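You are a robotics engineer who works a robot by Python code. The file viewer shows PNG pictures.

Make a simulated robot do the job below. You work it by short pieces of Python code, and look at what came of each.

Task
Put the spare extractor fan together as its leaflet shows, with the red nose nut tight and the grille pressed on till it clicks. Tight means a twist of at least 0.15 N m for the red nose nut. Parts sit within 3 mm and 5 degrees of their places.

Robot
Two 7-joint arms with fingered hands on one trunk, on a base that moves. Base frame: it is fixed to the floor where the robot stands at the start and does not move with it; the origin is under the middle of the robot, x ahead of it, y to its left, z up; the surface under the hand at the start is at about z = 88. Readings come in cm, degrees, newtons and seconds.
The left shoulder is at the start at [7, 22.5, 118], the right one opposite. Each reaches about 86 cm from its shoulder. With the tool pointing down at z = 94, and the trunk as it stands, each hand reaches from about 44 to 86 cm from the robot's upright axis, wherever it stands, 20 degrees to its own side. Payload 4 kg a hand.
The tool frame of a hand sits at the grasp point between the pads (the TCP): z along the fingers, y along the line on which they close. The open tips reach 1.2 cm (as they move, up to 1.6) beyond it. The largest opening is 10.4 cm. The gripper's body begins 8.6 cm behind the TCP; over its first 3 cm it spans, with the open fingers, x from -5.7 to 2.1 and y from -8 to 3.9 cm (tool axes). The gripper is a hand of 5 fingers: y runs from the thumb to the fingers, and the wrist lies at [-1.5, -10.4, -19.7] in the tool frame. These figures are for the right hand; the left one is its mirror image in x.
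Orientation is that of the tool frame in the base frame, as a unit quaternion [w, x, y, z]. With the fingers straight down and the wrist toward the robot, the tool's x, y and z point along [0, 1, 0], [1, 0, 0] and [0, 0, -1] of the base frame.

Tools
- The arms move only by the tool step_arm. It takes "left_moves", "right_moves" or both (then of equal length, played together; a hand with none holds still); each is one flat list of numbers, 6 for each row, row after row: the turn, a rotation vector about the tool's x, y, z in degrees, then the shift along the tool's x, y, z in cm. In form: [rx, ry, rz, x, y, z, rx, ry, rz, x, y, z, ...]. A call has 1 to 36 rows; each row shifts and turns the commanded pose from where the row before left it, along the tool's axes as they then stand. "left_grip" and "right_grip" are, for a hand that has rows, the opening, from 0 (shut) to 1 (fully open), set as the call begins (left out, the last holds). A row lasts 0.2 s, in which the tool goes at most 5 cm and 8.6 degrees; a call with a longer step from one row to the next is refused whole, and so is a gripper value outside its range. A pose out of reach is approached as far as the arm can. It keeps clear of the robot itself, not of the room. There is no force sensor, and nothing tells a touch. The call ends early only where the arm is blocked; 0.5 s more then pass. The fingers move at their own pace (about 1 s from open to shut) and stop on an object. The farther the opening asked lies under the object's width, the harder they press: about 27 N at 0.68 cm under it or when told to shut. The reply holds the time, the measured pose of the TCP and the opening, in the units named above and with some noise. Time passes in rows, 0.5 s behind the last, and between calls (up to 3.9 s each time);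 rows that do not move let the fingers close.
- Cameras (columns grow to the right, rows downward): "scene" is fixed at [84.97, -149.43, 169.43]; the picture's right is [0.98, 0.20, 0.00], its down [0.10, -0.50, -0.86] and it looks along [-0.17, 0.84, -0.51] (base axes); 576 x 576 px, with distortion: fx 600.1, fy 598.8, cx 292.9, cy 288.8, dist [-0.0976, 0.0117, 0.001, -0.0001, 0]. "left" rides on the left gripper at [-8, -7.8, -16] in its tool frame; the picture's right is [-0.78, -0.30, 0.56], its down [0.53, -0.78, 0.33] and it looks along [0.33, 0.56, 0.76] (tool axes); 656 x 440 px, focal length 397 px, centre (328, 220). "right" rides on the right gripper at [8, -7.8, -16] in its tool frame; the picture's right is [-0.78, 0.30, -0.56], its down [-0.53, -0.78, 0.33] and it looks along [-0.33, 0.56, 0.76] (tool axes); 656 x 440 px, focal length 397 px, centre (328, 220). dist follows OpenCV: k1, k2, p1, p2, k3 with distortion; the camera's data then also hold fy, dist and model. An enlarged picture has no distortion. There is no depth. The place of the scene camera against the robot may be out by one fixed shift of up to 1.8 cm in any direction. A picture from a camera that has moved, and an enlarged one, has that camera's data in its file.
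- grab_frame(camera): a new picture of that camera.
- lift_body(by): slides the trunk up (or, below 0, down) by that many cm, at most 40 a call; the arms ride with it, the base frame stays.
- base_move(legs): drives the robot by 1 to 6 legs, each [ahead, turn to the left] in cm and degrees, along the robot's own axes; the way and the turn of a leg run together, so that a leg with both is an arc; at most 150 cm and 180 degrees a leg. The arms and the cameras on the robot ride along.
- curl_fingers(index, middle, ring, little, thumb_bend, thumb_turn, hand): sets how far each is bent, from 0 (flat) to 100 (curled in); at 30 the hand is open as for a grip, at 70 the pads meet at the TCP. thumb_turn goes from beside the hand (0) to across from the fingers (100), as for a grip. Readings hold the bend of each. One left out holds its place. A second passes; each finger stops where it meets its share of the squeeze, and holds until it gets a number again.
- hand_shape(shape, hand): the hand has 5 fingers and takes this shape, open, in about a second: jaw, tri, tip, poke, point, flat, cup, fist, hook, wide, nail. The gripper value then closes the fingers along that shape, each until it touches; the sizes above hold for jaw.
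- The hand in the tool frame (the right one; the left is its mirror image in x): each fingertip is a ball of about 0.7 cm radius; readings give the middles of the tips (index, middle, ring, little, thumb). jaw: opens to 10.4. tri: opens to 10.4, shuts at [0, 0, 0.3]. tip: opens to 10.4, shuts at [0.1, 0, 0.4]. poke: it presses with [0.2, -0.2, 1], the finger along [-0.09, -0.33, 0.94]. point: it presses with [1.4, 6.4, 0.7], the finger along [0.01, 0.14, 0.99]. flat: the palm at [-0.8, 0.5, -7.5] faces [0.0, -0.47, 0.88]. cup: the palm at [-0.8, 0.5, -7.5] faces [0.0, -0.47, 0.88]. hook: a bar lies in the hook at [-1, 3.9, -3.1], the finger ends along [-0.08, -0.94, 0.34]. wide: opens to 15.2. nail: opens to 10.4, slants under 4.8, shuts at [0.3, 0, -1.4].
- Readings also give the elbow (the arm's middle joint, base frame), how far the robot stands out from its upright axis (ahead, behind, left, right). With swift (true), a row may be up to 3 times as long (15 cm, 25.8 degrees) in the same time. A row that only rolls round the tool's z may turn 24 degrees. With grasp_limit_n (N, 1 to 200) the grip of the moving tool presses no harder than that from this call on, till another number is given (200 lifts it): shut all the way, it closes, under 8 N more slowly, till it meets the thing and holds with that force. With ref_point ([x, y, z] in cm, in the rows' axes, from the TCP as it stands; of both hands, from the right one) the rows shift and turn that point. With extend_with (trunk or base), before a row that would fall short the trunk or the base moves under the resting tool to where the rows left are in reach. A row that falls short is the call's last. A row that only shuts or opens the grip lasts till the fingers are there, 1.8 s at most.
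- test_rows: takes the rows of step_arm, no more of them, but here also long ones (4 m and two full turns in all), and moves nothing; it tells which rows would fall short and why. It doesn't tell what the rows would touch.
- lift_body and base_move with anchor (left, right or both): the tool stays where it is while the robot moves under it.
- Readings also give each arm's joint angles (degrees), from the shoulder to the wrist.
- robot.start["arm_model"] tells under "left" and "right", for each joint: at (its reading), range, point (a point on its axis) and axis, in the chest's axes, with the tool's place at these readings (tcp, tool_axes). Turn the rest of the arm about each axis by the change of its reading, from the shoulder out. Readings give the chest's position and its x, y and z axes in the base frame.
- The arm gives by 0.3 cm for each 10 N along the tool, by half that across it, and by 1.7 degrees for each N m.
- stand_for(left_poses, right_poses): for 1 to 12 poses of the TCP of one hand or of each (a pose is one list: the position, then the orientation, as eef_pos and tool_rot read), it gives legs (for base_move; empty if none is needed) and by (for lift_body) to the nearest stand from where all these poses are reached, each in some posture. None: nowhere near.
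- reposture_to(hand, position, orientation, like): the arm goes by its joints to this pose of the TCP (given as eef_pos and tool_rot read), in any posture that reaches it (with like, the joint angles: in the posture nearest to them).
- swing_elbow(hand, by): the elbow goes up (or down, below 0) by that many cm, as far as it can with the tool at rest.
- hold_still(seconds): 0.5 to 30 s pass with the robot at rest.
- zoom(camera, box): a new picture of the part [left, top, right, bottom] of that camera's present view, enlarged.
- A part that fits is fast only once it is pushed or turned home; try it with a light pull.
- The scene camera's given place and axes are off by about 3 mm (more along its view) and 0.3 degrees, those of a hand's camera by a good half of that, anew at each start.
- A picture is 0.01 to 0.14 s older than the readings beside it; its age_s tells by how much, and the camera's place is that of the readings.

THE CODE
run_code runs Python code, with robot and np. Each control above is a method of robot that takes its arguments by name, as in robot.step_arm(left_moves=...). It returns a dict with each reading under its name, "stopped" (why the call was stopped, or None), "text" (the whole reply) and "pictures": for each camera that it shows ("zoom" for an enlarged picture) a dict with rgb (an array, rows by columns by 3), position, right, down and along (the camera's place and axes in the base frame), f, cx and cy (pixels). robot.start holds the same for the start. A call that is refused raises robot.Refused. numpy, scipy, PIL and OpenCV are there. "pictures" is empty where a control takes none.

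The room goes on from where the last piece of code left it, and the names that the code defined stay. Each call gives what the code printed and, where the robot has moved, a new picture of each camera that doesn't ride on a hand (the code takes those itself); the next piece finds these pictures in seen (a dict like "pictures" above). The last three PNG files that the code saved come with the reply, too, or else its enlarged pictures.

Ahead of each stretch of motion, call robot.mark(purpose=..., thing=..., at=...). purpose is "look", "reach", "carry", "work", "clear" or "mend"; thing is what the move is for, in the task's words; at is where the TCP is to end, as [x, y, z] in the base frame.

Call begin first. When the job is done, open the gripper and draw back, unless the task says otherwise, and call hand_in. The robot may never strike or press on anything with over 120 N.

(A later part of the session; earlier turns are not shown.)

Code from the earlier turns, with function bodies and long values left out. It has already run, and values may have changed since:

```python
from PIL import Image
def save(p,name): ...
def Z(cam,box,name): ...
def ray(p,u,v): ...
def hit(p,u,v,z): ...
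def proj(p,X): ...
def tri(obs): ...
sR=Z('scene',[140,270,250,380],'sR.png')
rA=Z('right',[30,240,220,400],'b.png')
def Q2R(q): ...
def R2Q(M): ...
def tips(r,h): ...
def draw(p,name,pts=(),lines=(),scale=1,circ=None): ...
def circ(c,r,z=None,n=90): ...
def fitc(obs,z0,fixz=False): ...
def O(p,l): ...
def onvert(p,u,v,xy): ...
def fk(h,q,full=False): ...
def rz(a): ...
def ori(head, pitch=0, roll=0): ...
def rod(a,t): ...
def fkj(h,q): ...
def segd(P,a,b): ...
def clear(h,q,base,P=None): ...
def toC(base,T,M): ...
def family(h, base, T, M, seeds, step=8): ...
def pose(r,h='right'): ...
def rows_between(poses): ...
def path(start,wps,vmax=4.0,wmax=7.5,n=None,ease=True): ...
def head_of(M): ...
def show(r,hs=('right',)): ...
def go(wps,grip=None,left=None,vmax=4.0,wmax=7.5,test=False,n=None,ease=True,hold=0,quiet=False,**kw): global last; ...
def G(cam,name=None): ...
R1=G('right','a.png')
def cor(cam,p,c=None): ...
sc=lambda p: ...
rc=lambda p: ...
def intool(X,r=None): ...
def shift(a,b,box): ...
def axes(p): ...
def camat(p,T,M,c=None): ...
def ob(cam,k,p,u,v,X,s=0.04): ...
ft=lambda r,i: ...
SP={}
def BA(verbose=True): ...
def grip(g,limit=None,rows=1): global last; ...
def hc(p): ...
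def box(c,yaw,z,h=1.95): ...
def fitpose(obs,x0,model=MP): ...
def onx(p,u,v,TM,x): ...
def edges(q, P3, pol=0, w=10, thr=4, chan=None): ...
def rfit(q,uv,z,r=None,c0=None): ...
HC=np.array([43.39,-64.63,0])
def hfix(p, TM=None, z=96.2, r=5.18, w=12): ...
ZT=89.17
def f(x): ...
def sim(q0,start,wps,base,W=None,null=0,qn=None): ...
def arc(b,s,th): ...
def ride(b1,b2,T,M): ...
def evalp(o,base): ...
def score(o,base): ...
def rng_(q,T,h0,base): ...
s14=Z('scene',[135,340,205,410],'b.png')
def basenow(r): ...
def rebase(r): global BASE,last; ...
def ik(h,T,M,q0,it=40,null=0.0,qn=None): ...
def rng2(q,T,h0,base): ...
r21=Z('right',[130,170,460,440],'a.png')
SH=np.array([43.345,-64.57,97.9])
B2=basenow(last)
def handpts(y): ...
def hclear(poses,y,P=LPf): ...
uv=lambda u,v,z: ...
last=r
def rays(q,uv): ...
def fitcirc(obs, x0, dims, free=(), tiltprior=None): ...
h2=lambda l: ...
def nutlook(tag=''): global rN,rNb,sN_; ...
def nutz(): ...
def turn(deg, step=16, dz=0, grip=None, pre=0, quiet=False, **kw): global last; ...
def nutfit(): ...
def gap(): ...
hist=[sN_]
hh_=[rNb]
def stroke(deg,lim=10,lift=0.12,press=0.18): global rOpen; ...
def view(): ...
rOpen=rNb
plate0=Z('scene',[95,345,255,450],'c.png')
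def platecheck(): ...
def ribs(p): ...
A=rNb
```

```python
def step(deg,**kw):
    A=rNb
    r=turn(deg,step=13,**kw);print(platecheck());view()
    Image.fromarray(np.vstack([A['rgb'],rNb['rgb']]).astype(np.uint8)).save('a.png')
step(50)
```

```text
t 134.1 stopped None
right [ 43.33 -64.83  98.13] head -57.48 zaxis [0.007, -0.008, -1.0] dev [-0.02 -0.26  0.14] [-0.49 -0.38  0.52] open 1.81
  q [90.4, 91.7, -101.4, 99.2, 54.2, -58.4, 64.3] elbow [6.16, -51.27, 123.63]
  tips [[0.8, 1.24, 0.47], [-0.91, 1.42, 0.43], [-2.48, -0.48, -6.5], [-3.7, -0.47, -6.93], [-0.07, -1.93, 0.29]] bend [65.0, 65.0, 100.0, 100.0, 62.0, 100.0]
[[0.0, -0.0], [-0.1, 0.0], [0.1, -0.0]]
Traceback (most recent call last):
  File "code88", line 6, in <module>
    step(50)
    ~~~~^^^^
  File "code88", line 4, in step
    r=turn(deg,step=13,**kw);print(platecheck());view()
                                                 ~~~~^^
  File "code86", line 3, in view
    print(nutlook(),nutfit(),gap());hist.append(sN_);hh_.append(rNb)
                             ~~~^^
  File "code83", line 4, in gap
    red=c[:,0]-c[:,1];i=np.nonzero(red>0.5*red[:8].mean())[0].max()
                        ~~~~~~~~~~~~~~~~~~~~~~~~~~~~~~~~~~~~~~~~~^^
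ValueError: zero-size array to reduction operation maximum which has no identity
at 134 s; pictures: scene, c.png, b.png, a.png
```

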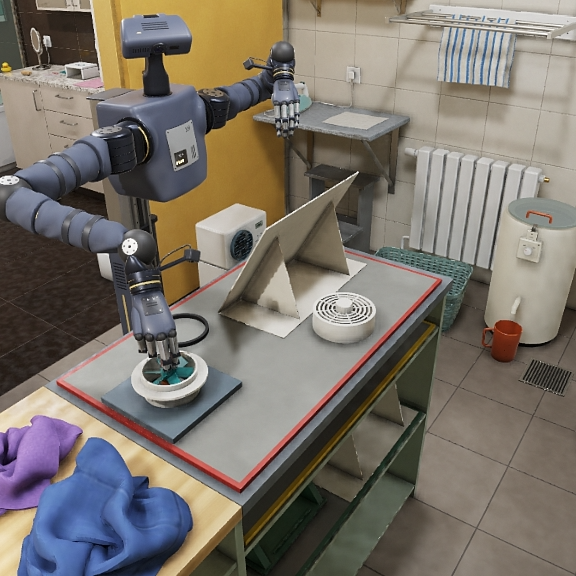

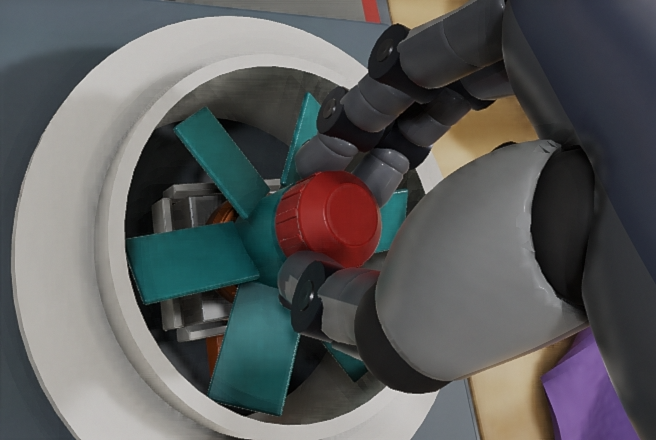

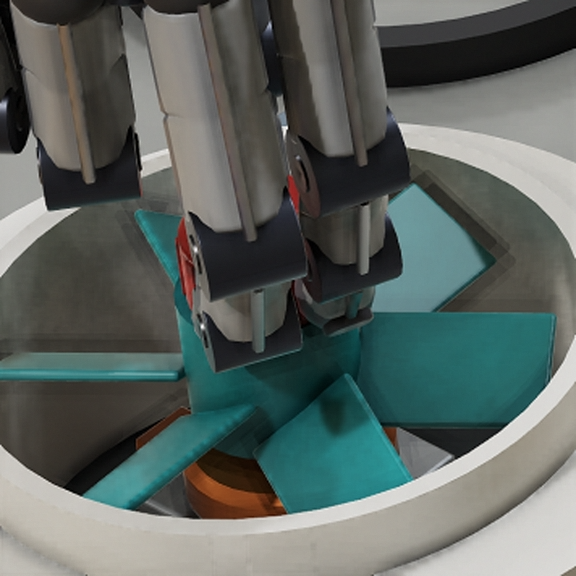

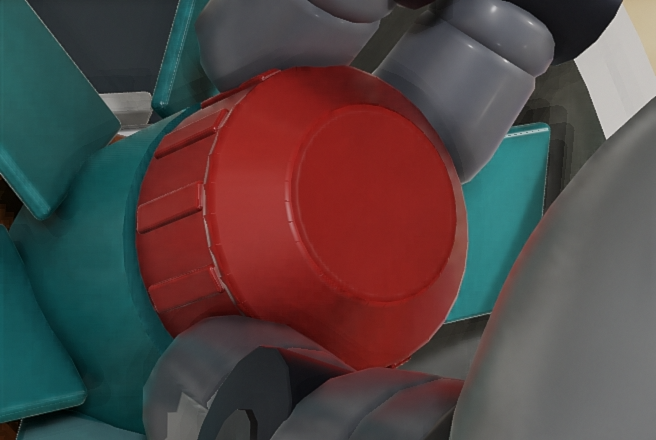

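```python
def view():
    try: nutlook()
    except Exception as e: pass
    hist.append(sN_);hh_.append(rNb)
    draw(sc(sN_),'b.png',[],[circ(SH,1.39,97.05),circ(SH,0.85,97.05+1.76),circ(HC,5.18,96.2)],scale=1.5)
step(50)
```

```text
t 135.5 stopped None
right [ 43.42 -64.74  98.17] head -108.06 zaxis [-0.001, -0.008, -1.0] dev [ 0.08 -0.17  0.18] [-0.45  0.07 -0.06] open 1.81
  q [87.4, 77.0, -97.8, 90.5, 53.9, -92.3, 110.5] elbow [14.57, -52.07, 123.05]
  tips [[0.8, 1.24, 0.47], [-0.91, 1.42, 0.43], [-2.48, -0.48, -6.5], [-3.7, -0.47, -6.93], [-0.07, -1.93, 0.29]] bend [65.0, 65.0, 100.0, 100.0, 61.0, 100.0]
[[-0.0, 0.1], [0.0, -0.0], [0.0, 0.0]]
at 136 s; pictures: scene, c.png, b.png, a.png
```

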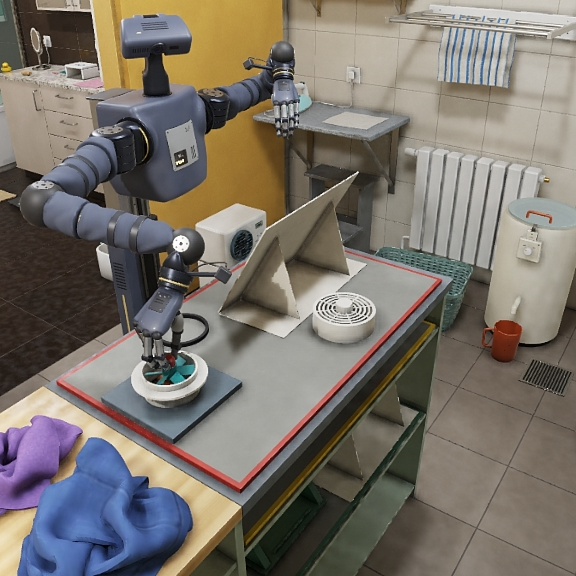

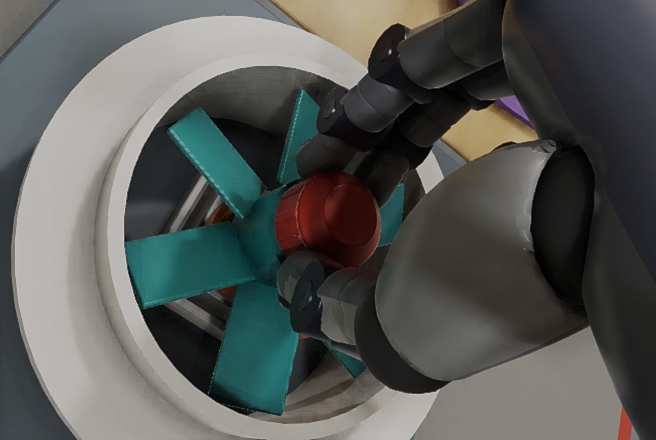

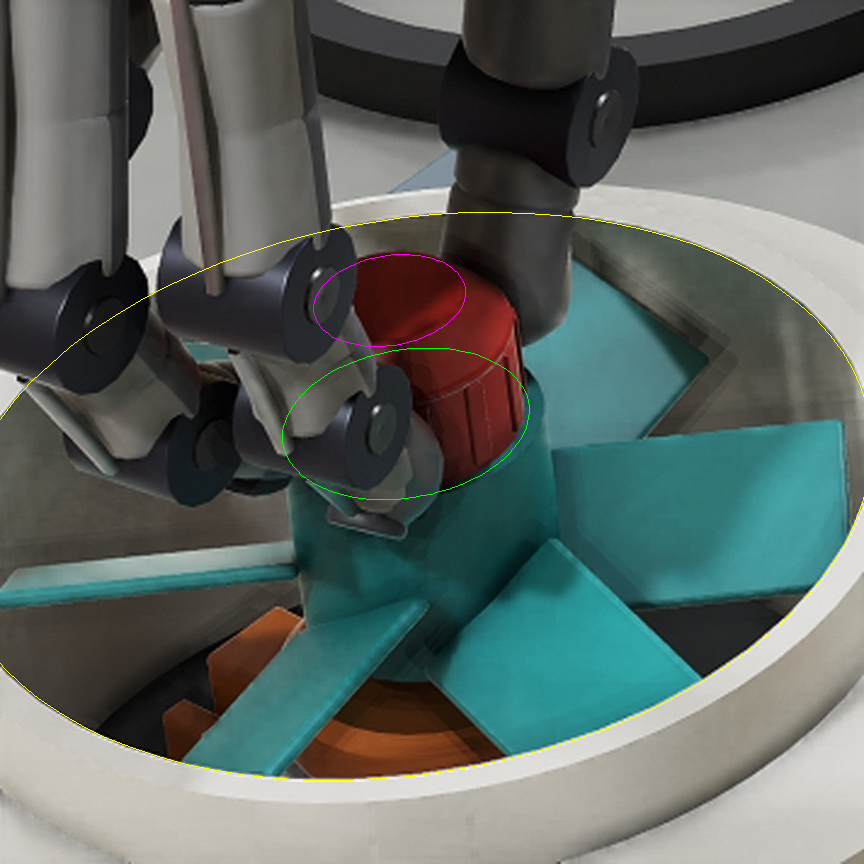

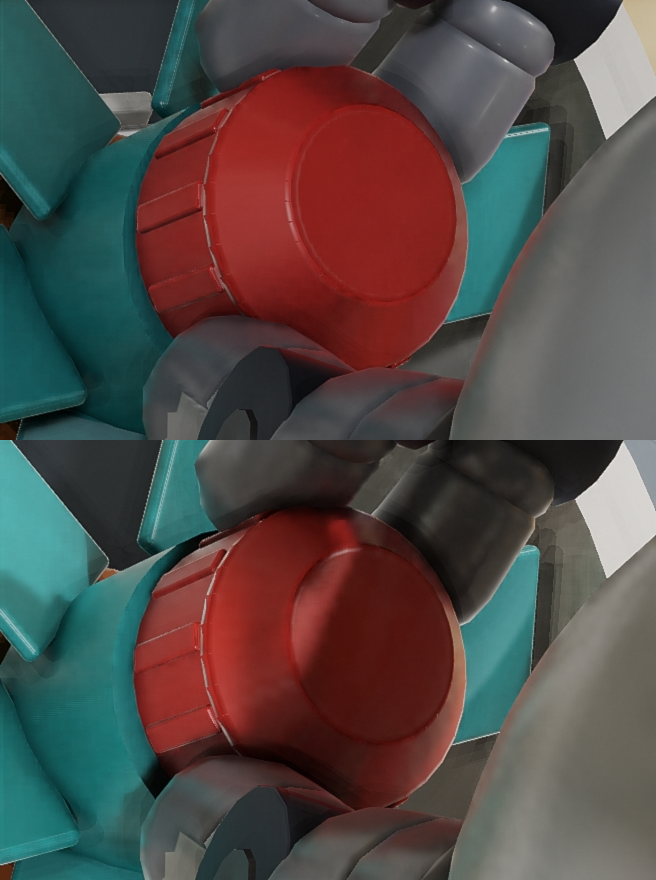

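```python
step(40)
```

```text
t 136.9 stopped None
right [ 43.17 -64.87  98.1 ] head -148.00 zaxis [-0.004, -0.003, -1.0] dev [-0.17 -0.3   0.11] [-0.14  0.21  0.  ] open 1.76
  q [85.3, 65.1, -94.9, 69.9, 66.3, -108.7, 136.8] elbow [21.58, -51.13, 122.83]
  tips [[0.8, 1.24, 0.47], [-0.89, 1.57, 0.41], [-2.48, -0.48, -6.5], [-3.7, -0.47, -6.93], [-0.12, -1.94, 0.26]] bend [65.0, 65.0, 100.0, 100.0, 62.0, 100.0]
[[0.0, -0.1], [-0.2, -0.0], [0.2, 0.1]]
at 137 s; pictures: scene, c.png, b.png, a.png
```

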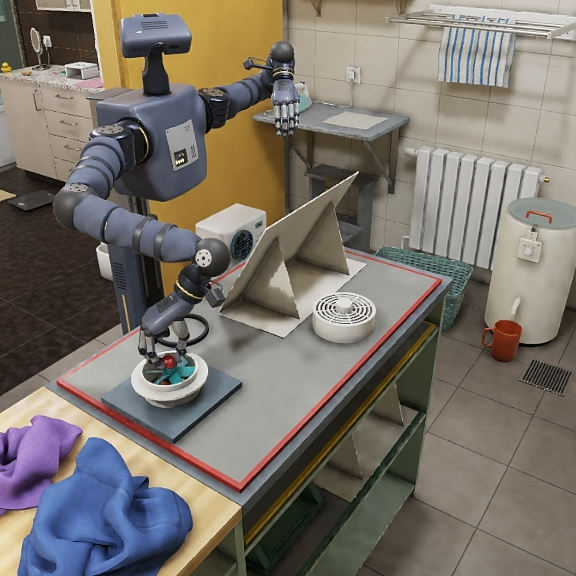

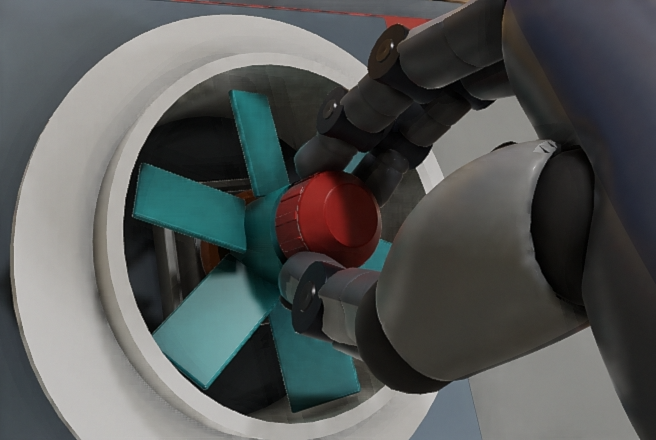

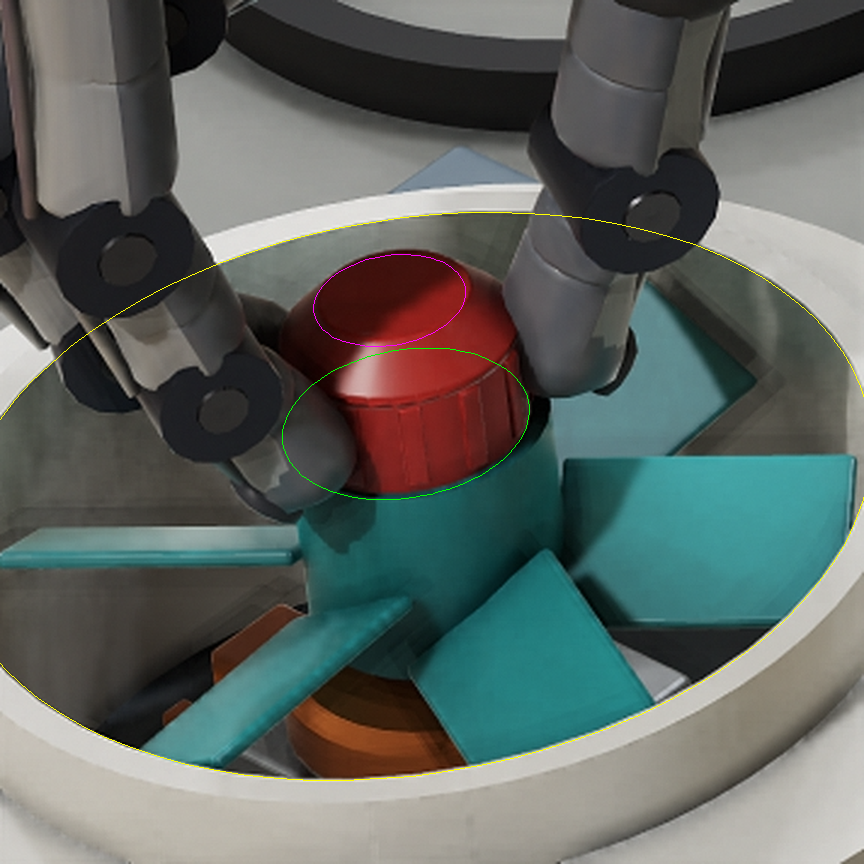

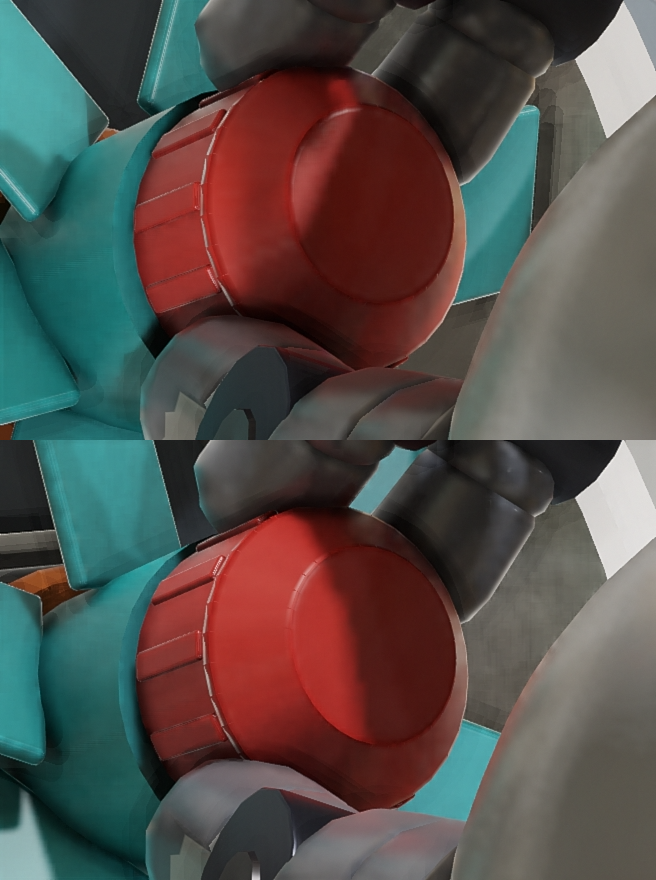

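```python
step(25)
```

```text
t 137.9 stopped None
right [ 43.15 -64.86  98.1 ] head -173.03 zaxis [-0.001, -0.007, -1.0] dev [-0.2  -0.29  0.11] [-0.41  0.06 -0.03] open 1.76
  q [85.4, 58.4, -94.8, 53.1, 76.0, -114.6, 151.4] elbow [24.94, -49.95, 122.33]
  tips [[0.84, 1.22, 0.35], [-0.89, 1.57, 0.41], [-2.48, -0.48, -6.5], [-3.7, -0.47, -6.93], [-0.33, -1.96, 0.33]] bend [67.0, 64.0, 100.0, 100.0, 62.0, 100.0]
[[0.1, -0.1], [-0.2, 0.0], [0.3, 0.3]]
at 138 s; pictures: scene, c.png, b.png, a.png
```

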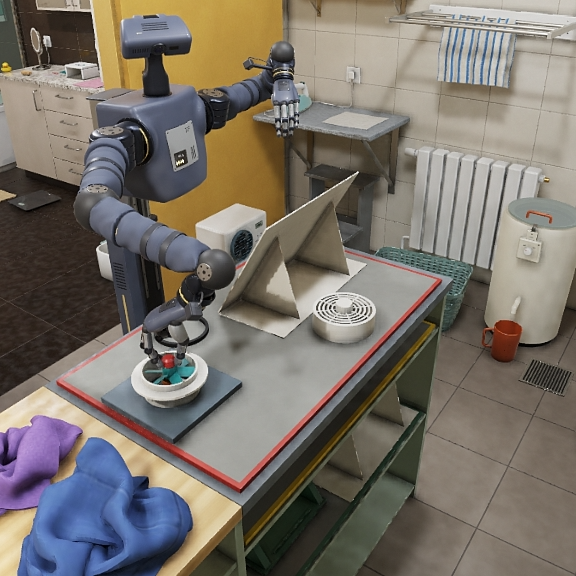

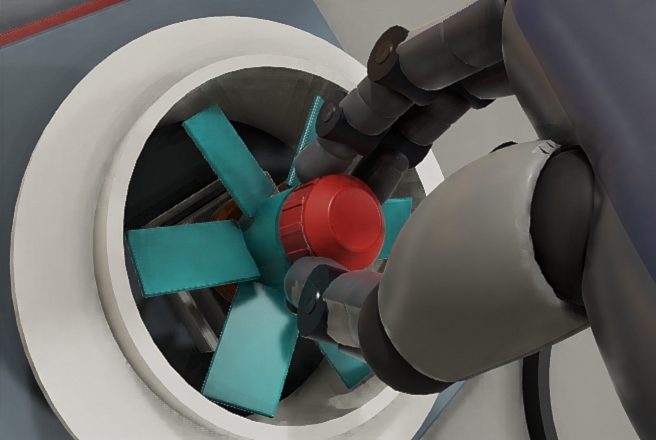

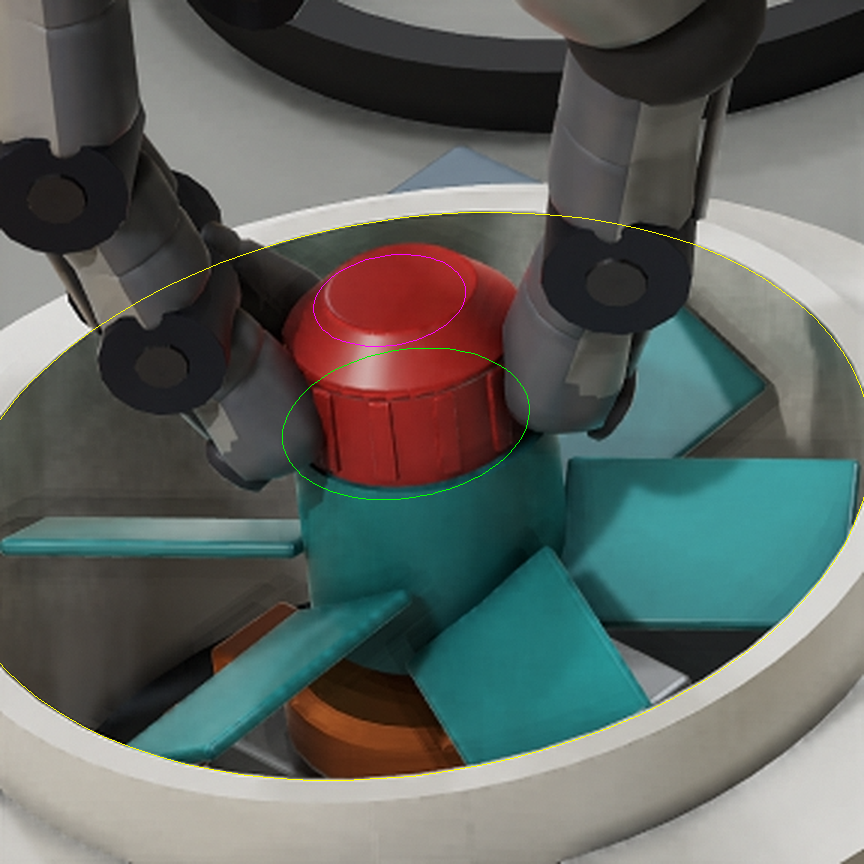

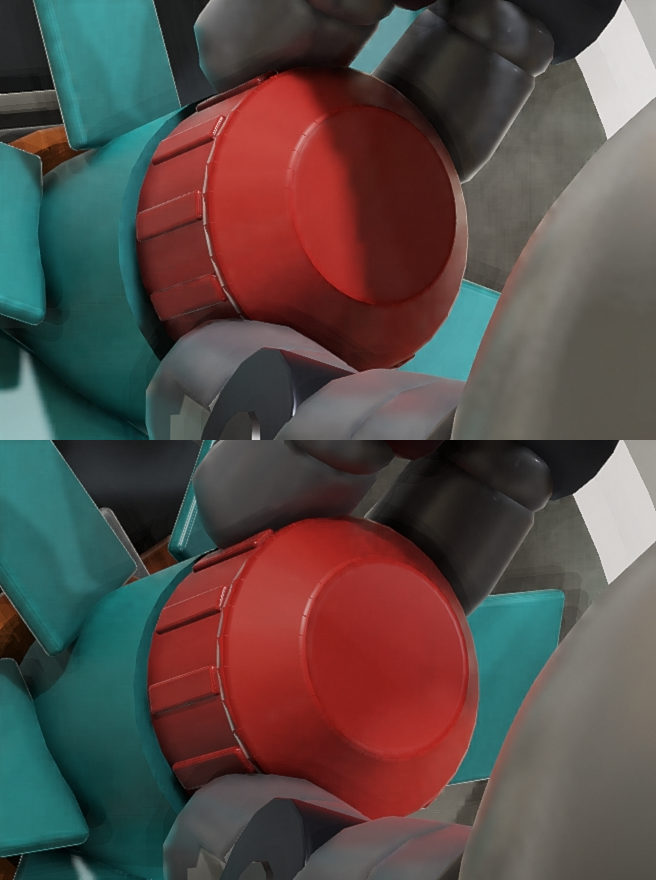

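```python
turn(-70,step=23,dz=-0.25,grip=0.33,pre=1,quiet=True)
view();A=rNb;sA=sN_
r=turn(35,step=10,dz=0.42,grip=0.0,pre=3,grasp_limit_n=20);print(platecheck());view()
Image.fromarray(np.vstack([A['rgb'],rNb['rgb']]).astype(np.uint8)).save('a.png')
Image.fromarray(np.hstack([sA['rgb'],sN_['rgb']]).astype(np.uint8)).save('b.png')
```

```text
t 143.6 stopped None
right [ 43.29 -64.96  98.03] head -137.18 zaxis [0.007, -0.005, -1.0] dev [-0.05 -0.39  0.21] [-0.29 -0.37  0.82] open 1.69
  q [87.3, 68.3, -97.6, 76.4, 63.4, -104.3, 130.6] elbow [19.72, -51.42, 123.3]
  tips [[0.91, 1.11, 0.26], [-0.88, 1.65, 0.37], [-2.49, -0.46, -6.65], [-3.75, -0.57, -7.08], [-0.35, -1.76, 0.19]] bend [68.0, 63.0, 100.0, 100.0, 62.0, 100.0]
[[-0.0, -0.1], [-0.3, 0.1], [0.2, -0.1]]
at 144 s; pictures: scene, c.png, a.png, b.png
```

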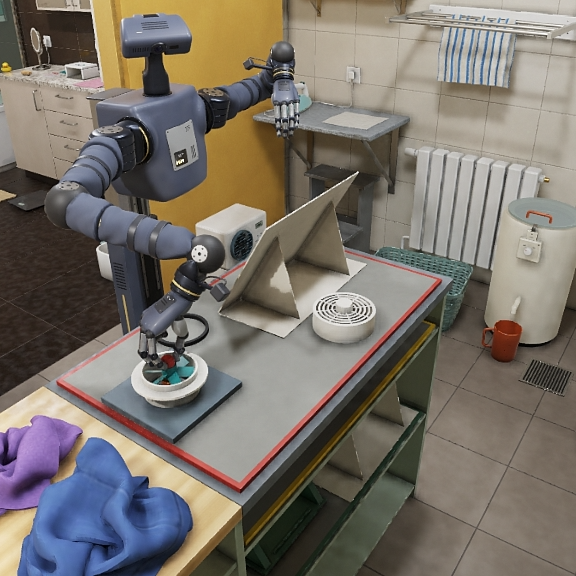

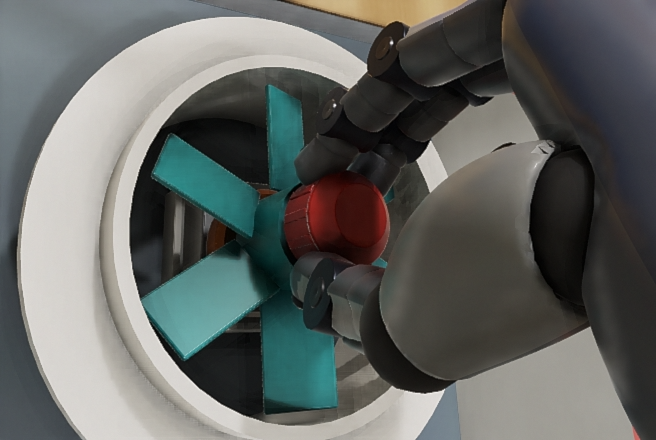

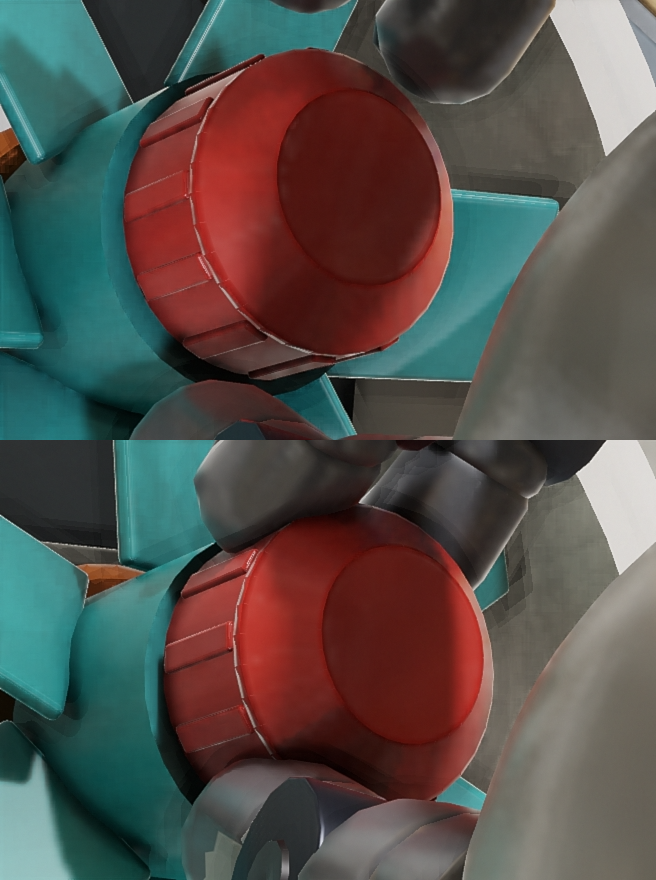

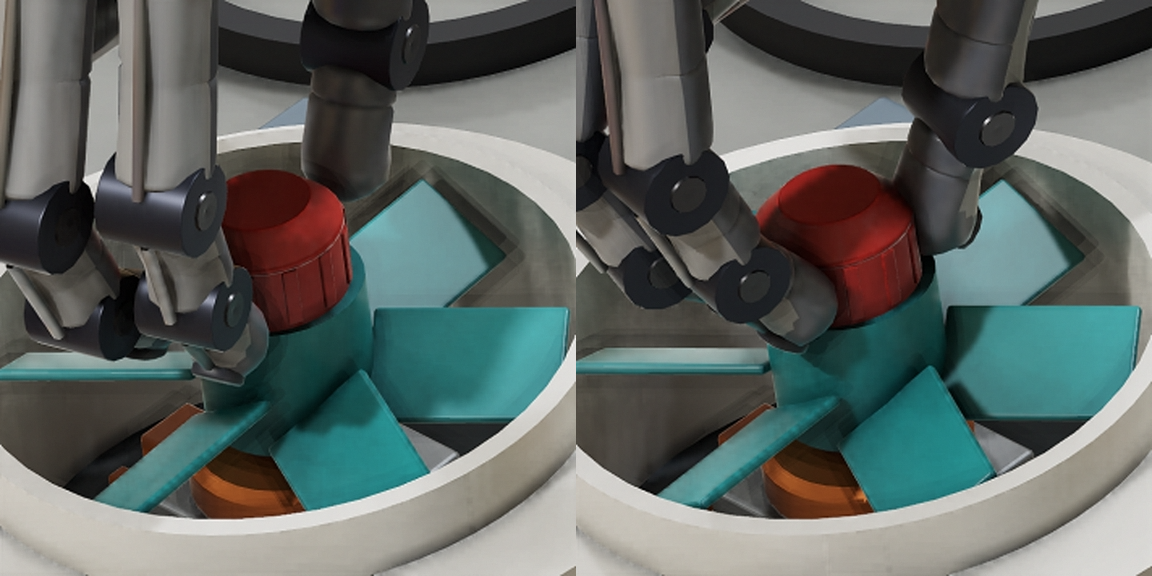

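```python
sA=sN_
r=turn(10,step=5);print(platecheck());view();loaded=last
gA=G('right');sL=Z('scene',[120,220,250,400],'c.png')
sB=sN_
r=grip(0.33);gB=G('right');sU=Z('scene',[120,220,250,400],'c.png');view()
print('heading loaded/free',head_of(pose(loaded)[1]),head_of(pose(last)[1]),[head_of(rz(B2[2])@fk('right',x['right_joint angles'])[1]) for x in (loaded,last)])
Image.fromarray(np.hstack([sA['rgb'],sB['rgb'],sN_['rgb']]).astype(np.uint8)[100:480]).save('b.png')
Image.fromarray(np.vstack([gA['rgb'],gB['rgb']]).astype(np.uint8)).save('a.png')
```

```text
t 144.5 stopped None
right [ 43.4  -64.79  98.07] head -147.23 zaxis [-0.001, -0.006, -1.0] dev [ 0.05 -0.22  0.25] [-0.36  0.07  0.77] open 1.68
  q [86.2, 64.9, -96.3, 70.0, 66.6, -108.1, 136.6] elbow [21.54, -51.19, 122.88]
  tips [[0.92, 1.15, 0.25], [-1.12, 1.51, 0.4], [-2.49, -0.46, -6.65], [-3.75, -0.57, -7.08], [-0.17, -1.71, 0.17]] bend [67.0, 64.0, 100.0, 100.0, 62.0, 100.0]
[[-0.1, 0.0], [0.1, 0.0], [0.4, 0.4]]
t 146.0 stopped None
right [ 43.38 -64.66  97.77] head -147.90 zaxis [0.005, -0.003, -1.0] dev [ 0.04 -0.09 -0.05] [-0.17 -0.3   0.1 ] open 3.37
  q [85.9, 65.2, -96.1, 70.3, 67.2, -107.9, 137.5] elbow [21.38, -51.18, 122.61]
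  tips [[0.89, 2.36, 0.45], [-0.84, 2.41, 0.41], [-2.5, -0.72, -5.72], [-3.7, -0.81, -6.32], [-0.16, -2.56, 0.33]] bend [57.0, 57.0, 96.0, 97.0, 58.0, 100.0]
heading loaded/free -147.23063455362438 -147.89728642044085 [np.float64(-147.15180047128675), np.float64(-147.89825321741247)]
at 146 s; pictures: scene, c.png, b.png, a.png
```

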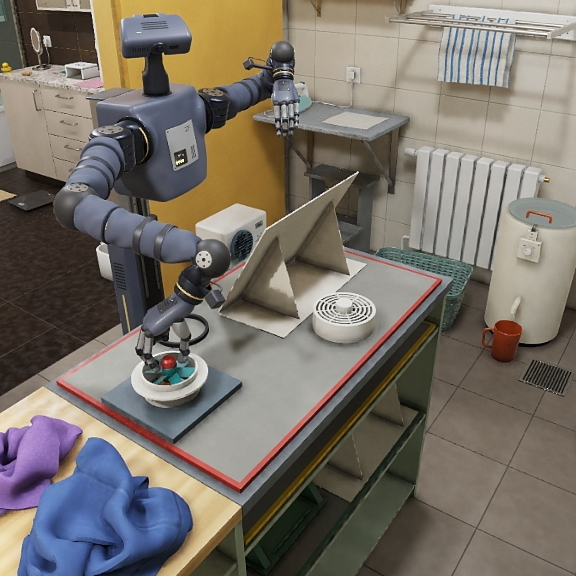

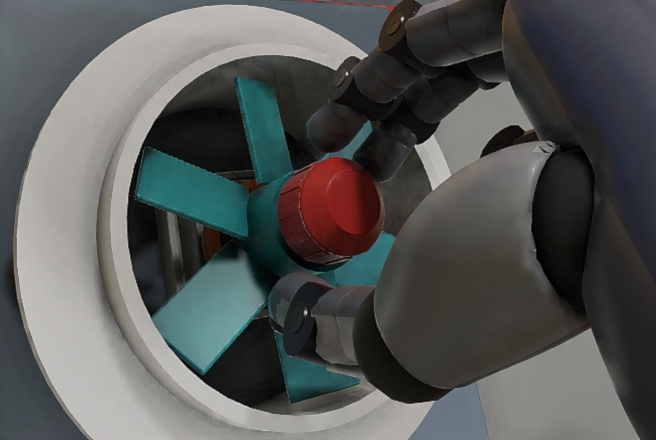

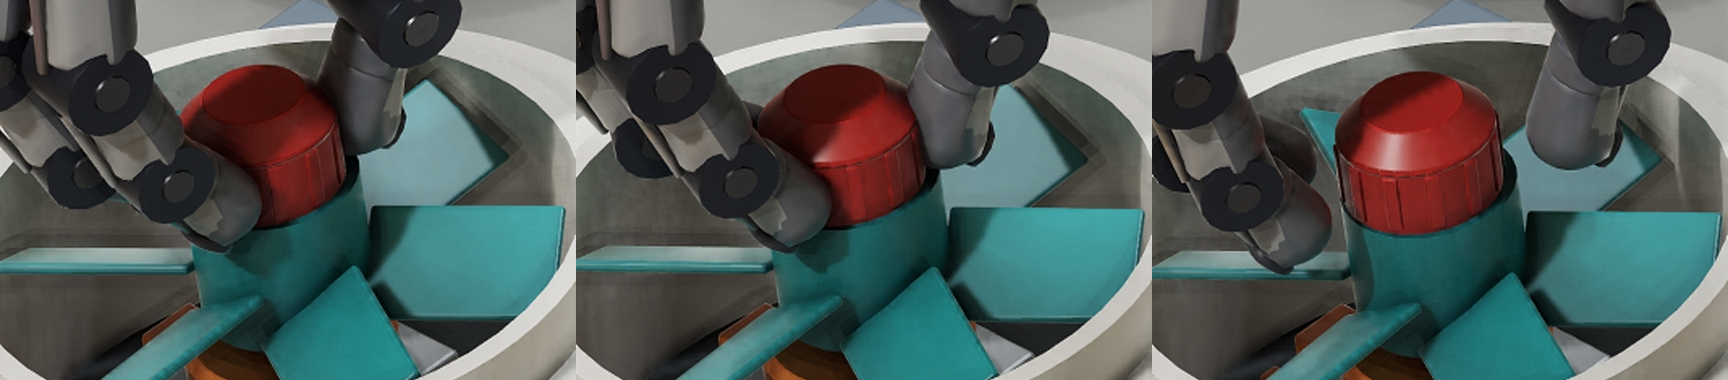

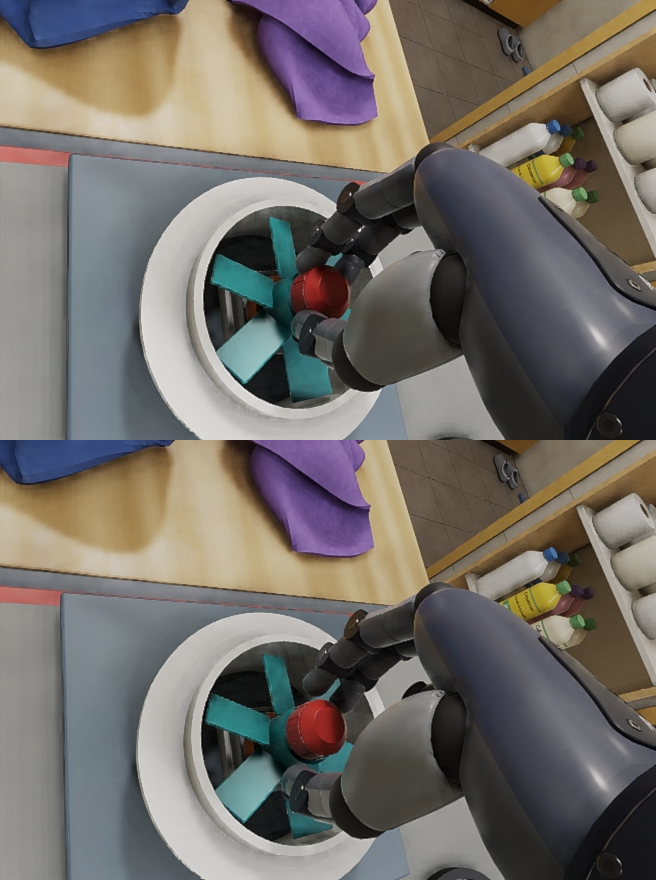

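```python
r30=Z('right',[190,215,370,420],'c.png');TM=hfix(Z('right',[130,170,460,440],'c.png'),pose(last),w=10)
r30b=Z('right',[195,260,285,350],'a.png');s30=Z('scene',[145,358,195,400],'b.png')
q=camat(r30b,*TM)
draw(q,'a.png',[],[box(HC,-22.9,92.83),box(HC,-22.9,91.5,2.1),circ(HC,1.8,93.5)],scale=2)
draw(sc(s30),'b.png',[],[box(HC,-22.9,92.83),circ(HC,1.39,97.05),circ(HC,1.8,93.55)],scale=2)
```

```text
rim fit [ 43.37 -64.62   5.2 ] 0.85 116 hand offset [ 0.09  0.18 -0.05]
at 146 s; pictures: c.png, a.png, b.png
```

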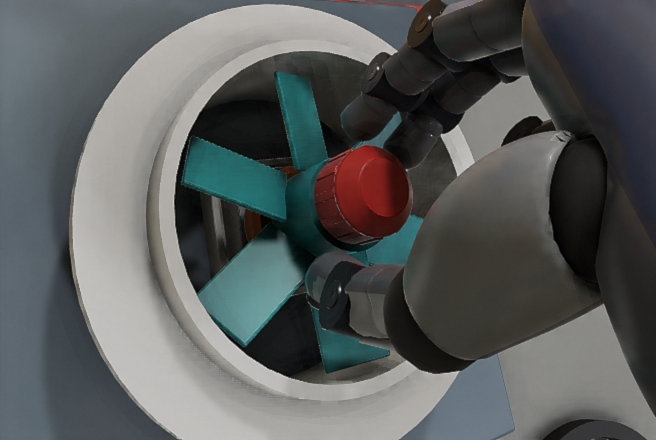

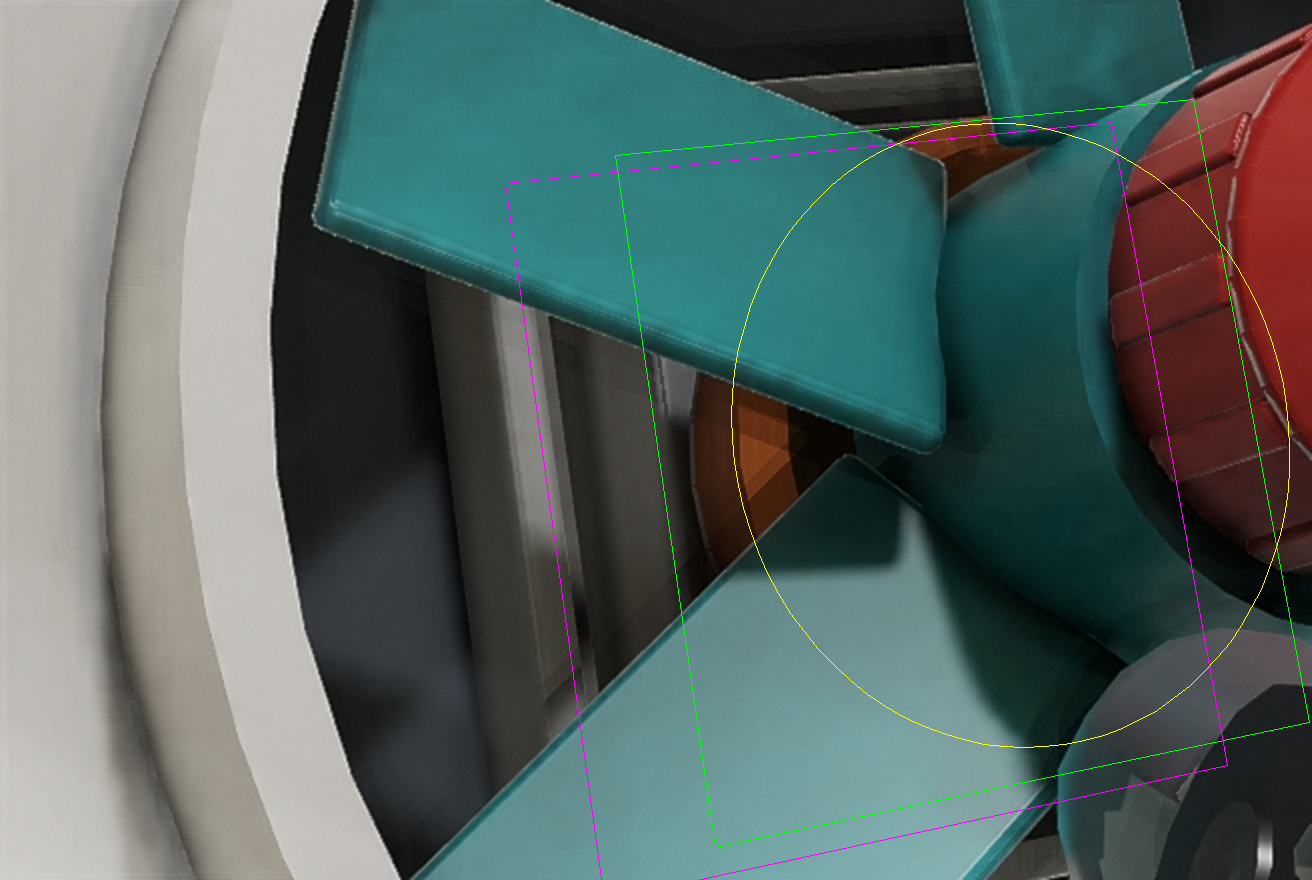

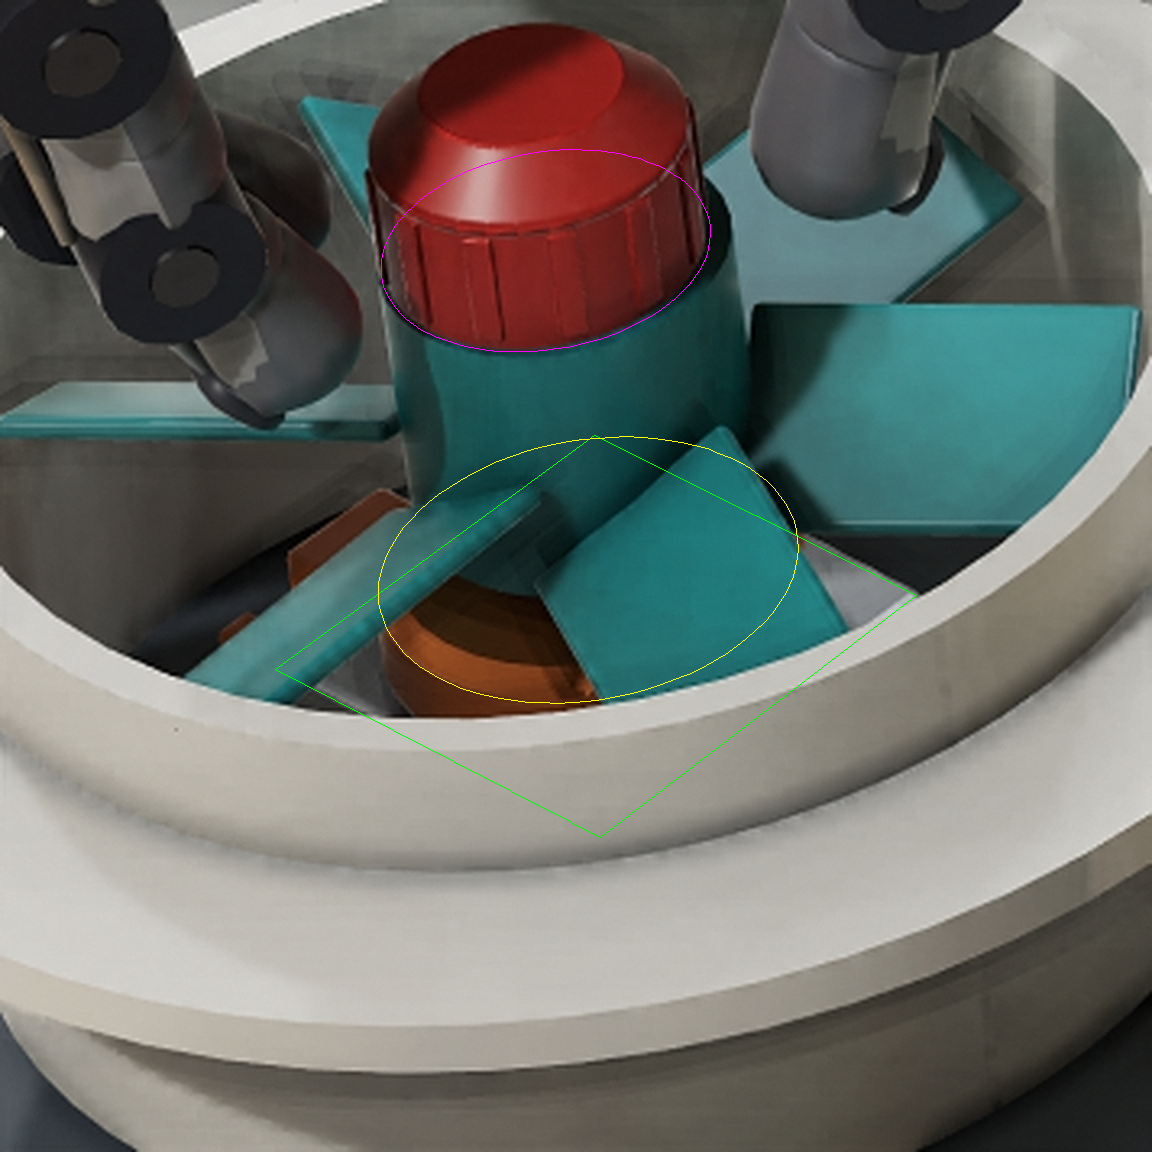

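```python
sR2=Z('scene',[145,295,220,365],'a.png');m=sc(sR2)
RC=np.array([37.15,-43.0,0])
q1=camat(R1,*SP[1]);q0=camat(rA,*SP[0])
x=fitcirc([(q0,'ot',[(338,71),(499,215),(137,256),(290,404),(200,126),(440,107),(430,355)]),(q0,'it',[(338,89),(482,215),(162,256),(290,383)]),(sc(sR),'ot',[(72,322),(240,225),(361,296),(200,386),(130,252),(310,357)]),(sc(sR),'it',[(88,319),(240,235),(345,296),(200,376)]),(sc(sR),'ob',[(200,404),(300,380),(120,390)]),(sc(sR),'ib',[(240,250)])],[37.1,-43,ZT],dict(ot=[6.3,0.85],it=[5.6,0.85],ob=[6.3,0],ib=[5.6,0]),free=[('ot',0),('it',0),('ot',1),('it',1)],tiltprior=0.001)
m=sc(s14)
for nm,r_,z,pol in (('rim in',5.18,96.2,1),('rim out',5.55,96.2,-1)):
    e=edges(m,circ(HC,r_,z,200),pol,6,thr=2);print(nm,rfit(m,e,z,c0=HC))
qq=camat(r21,*hfix(r21,(np.array([43.45,-64.62,100.75]),ori(14.63)),w=8))
for nm,r_,z,pol in (('rim in',5.18,96.2,1),('rim out',5.55,96.2,-1)):
    e=edges(qq,circ(HC,r_,z,200),pol,5,thr=1.5);print(nm,rfit(qq,e,z,c0=HC))
sS=Z('scene',[128,370,188,410],'b.png')
draw(sc(sS),'b.png',[],[circ(HC,5.5,96.2,200),circ(HC,5.5,95.0,200),circ(HC,7.5,95.0,200)],scale=2)
draw(sc(sR2),'a.png',[],[circ(x,6.3,x[2]+0.85,200),circ(x,5.6,x[2]+0.85,200),circ(x,6.3,x[2],200)],scale=2)
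```

```text
pos [ 37.09 -42.76  89.15] tilt [-0.005, 0.001] dims [6.36 5.67 0.94 0.96] rms 0.064
rim in (array([ 43.36, -64.6 ,   5.18]), np.float64(0.98989898989899), 198)
rim out (array([ 43.33, -64.57,   5.62]), np.float64(0.8951048951048951), 143)
rim fit [ 43.41 -64.64   5.2 ] 0.85 126 hand offset [ 0.16 -0.02  2.93]
rim in (array([ 43.4 , -64.64,   5.19]), np.float64(0.8083832335329342), 167)
rim out (array([ 43.39, -64.63,   5.6 ]), np.float64(0.8397435897435898), 156)
at 146 s; pictures: b.png, a.png
```

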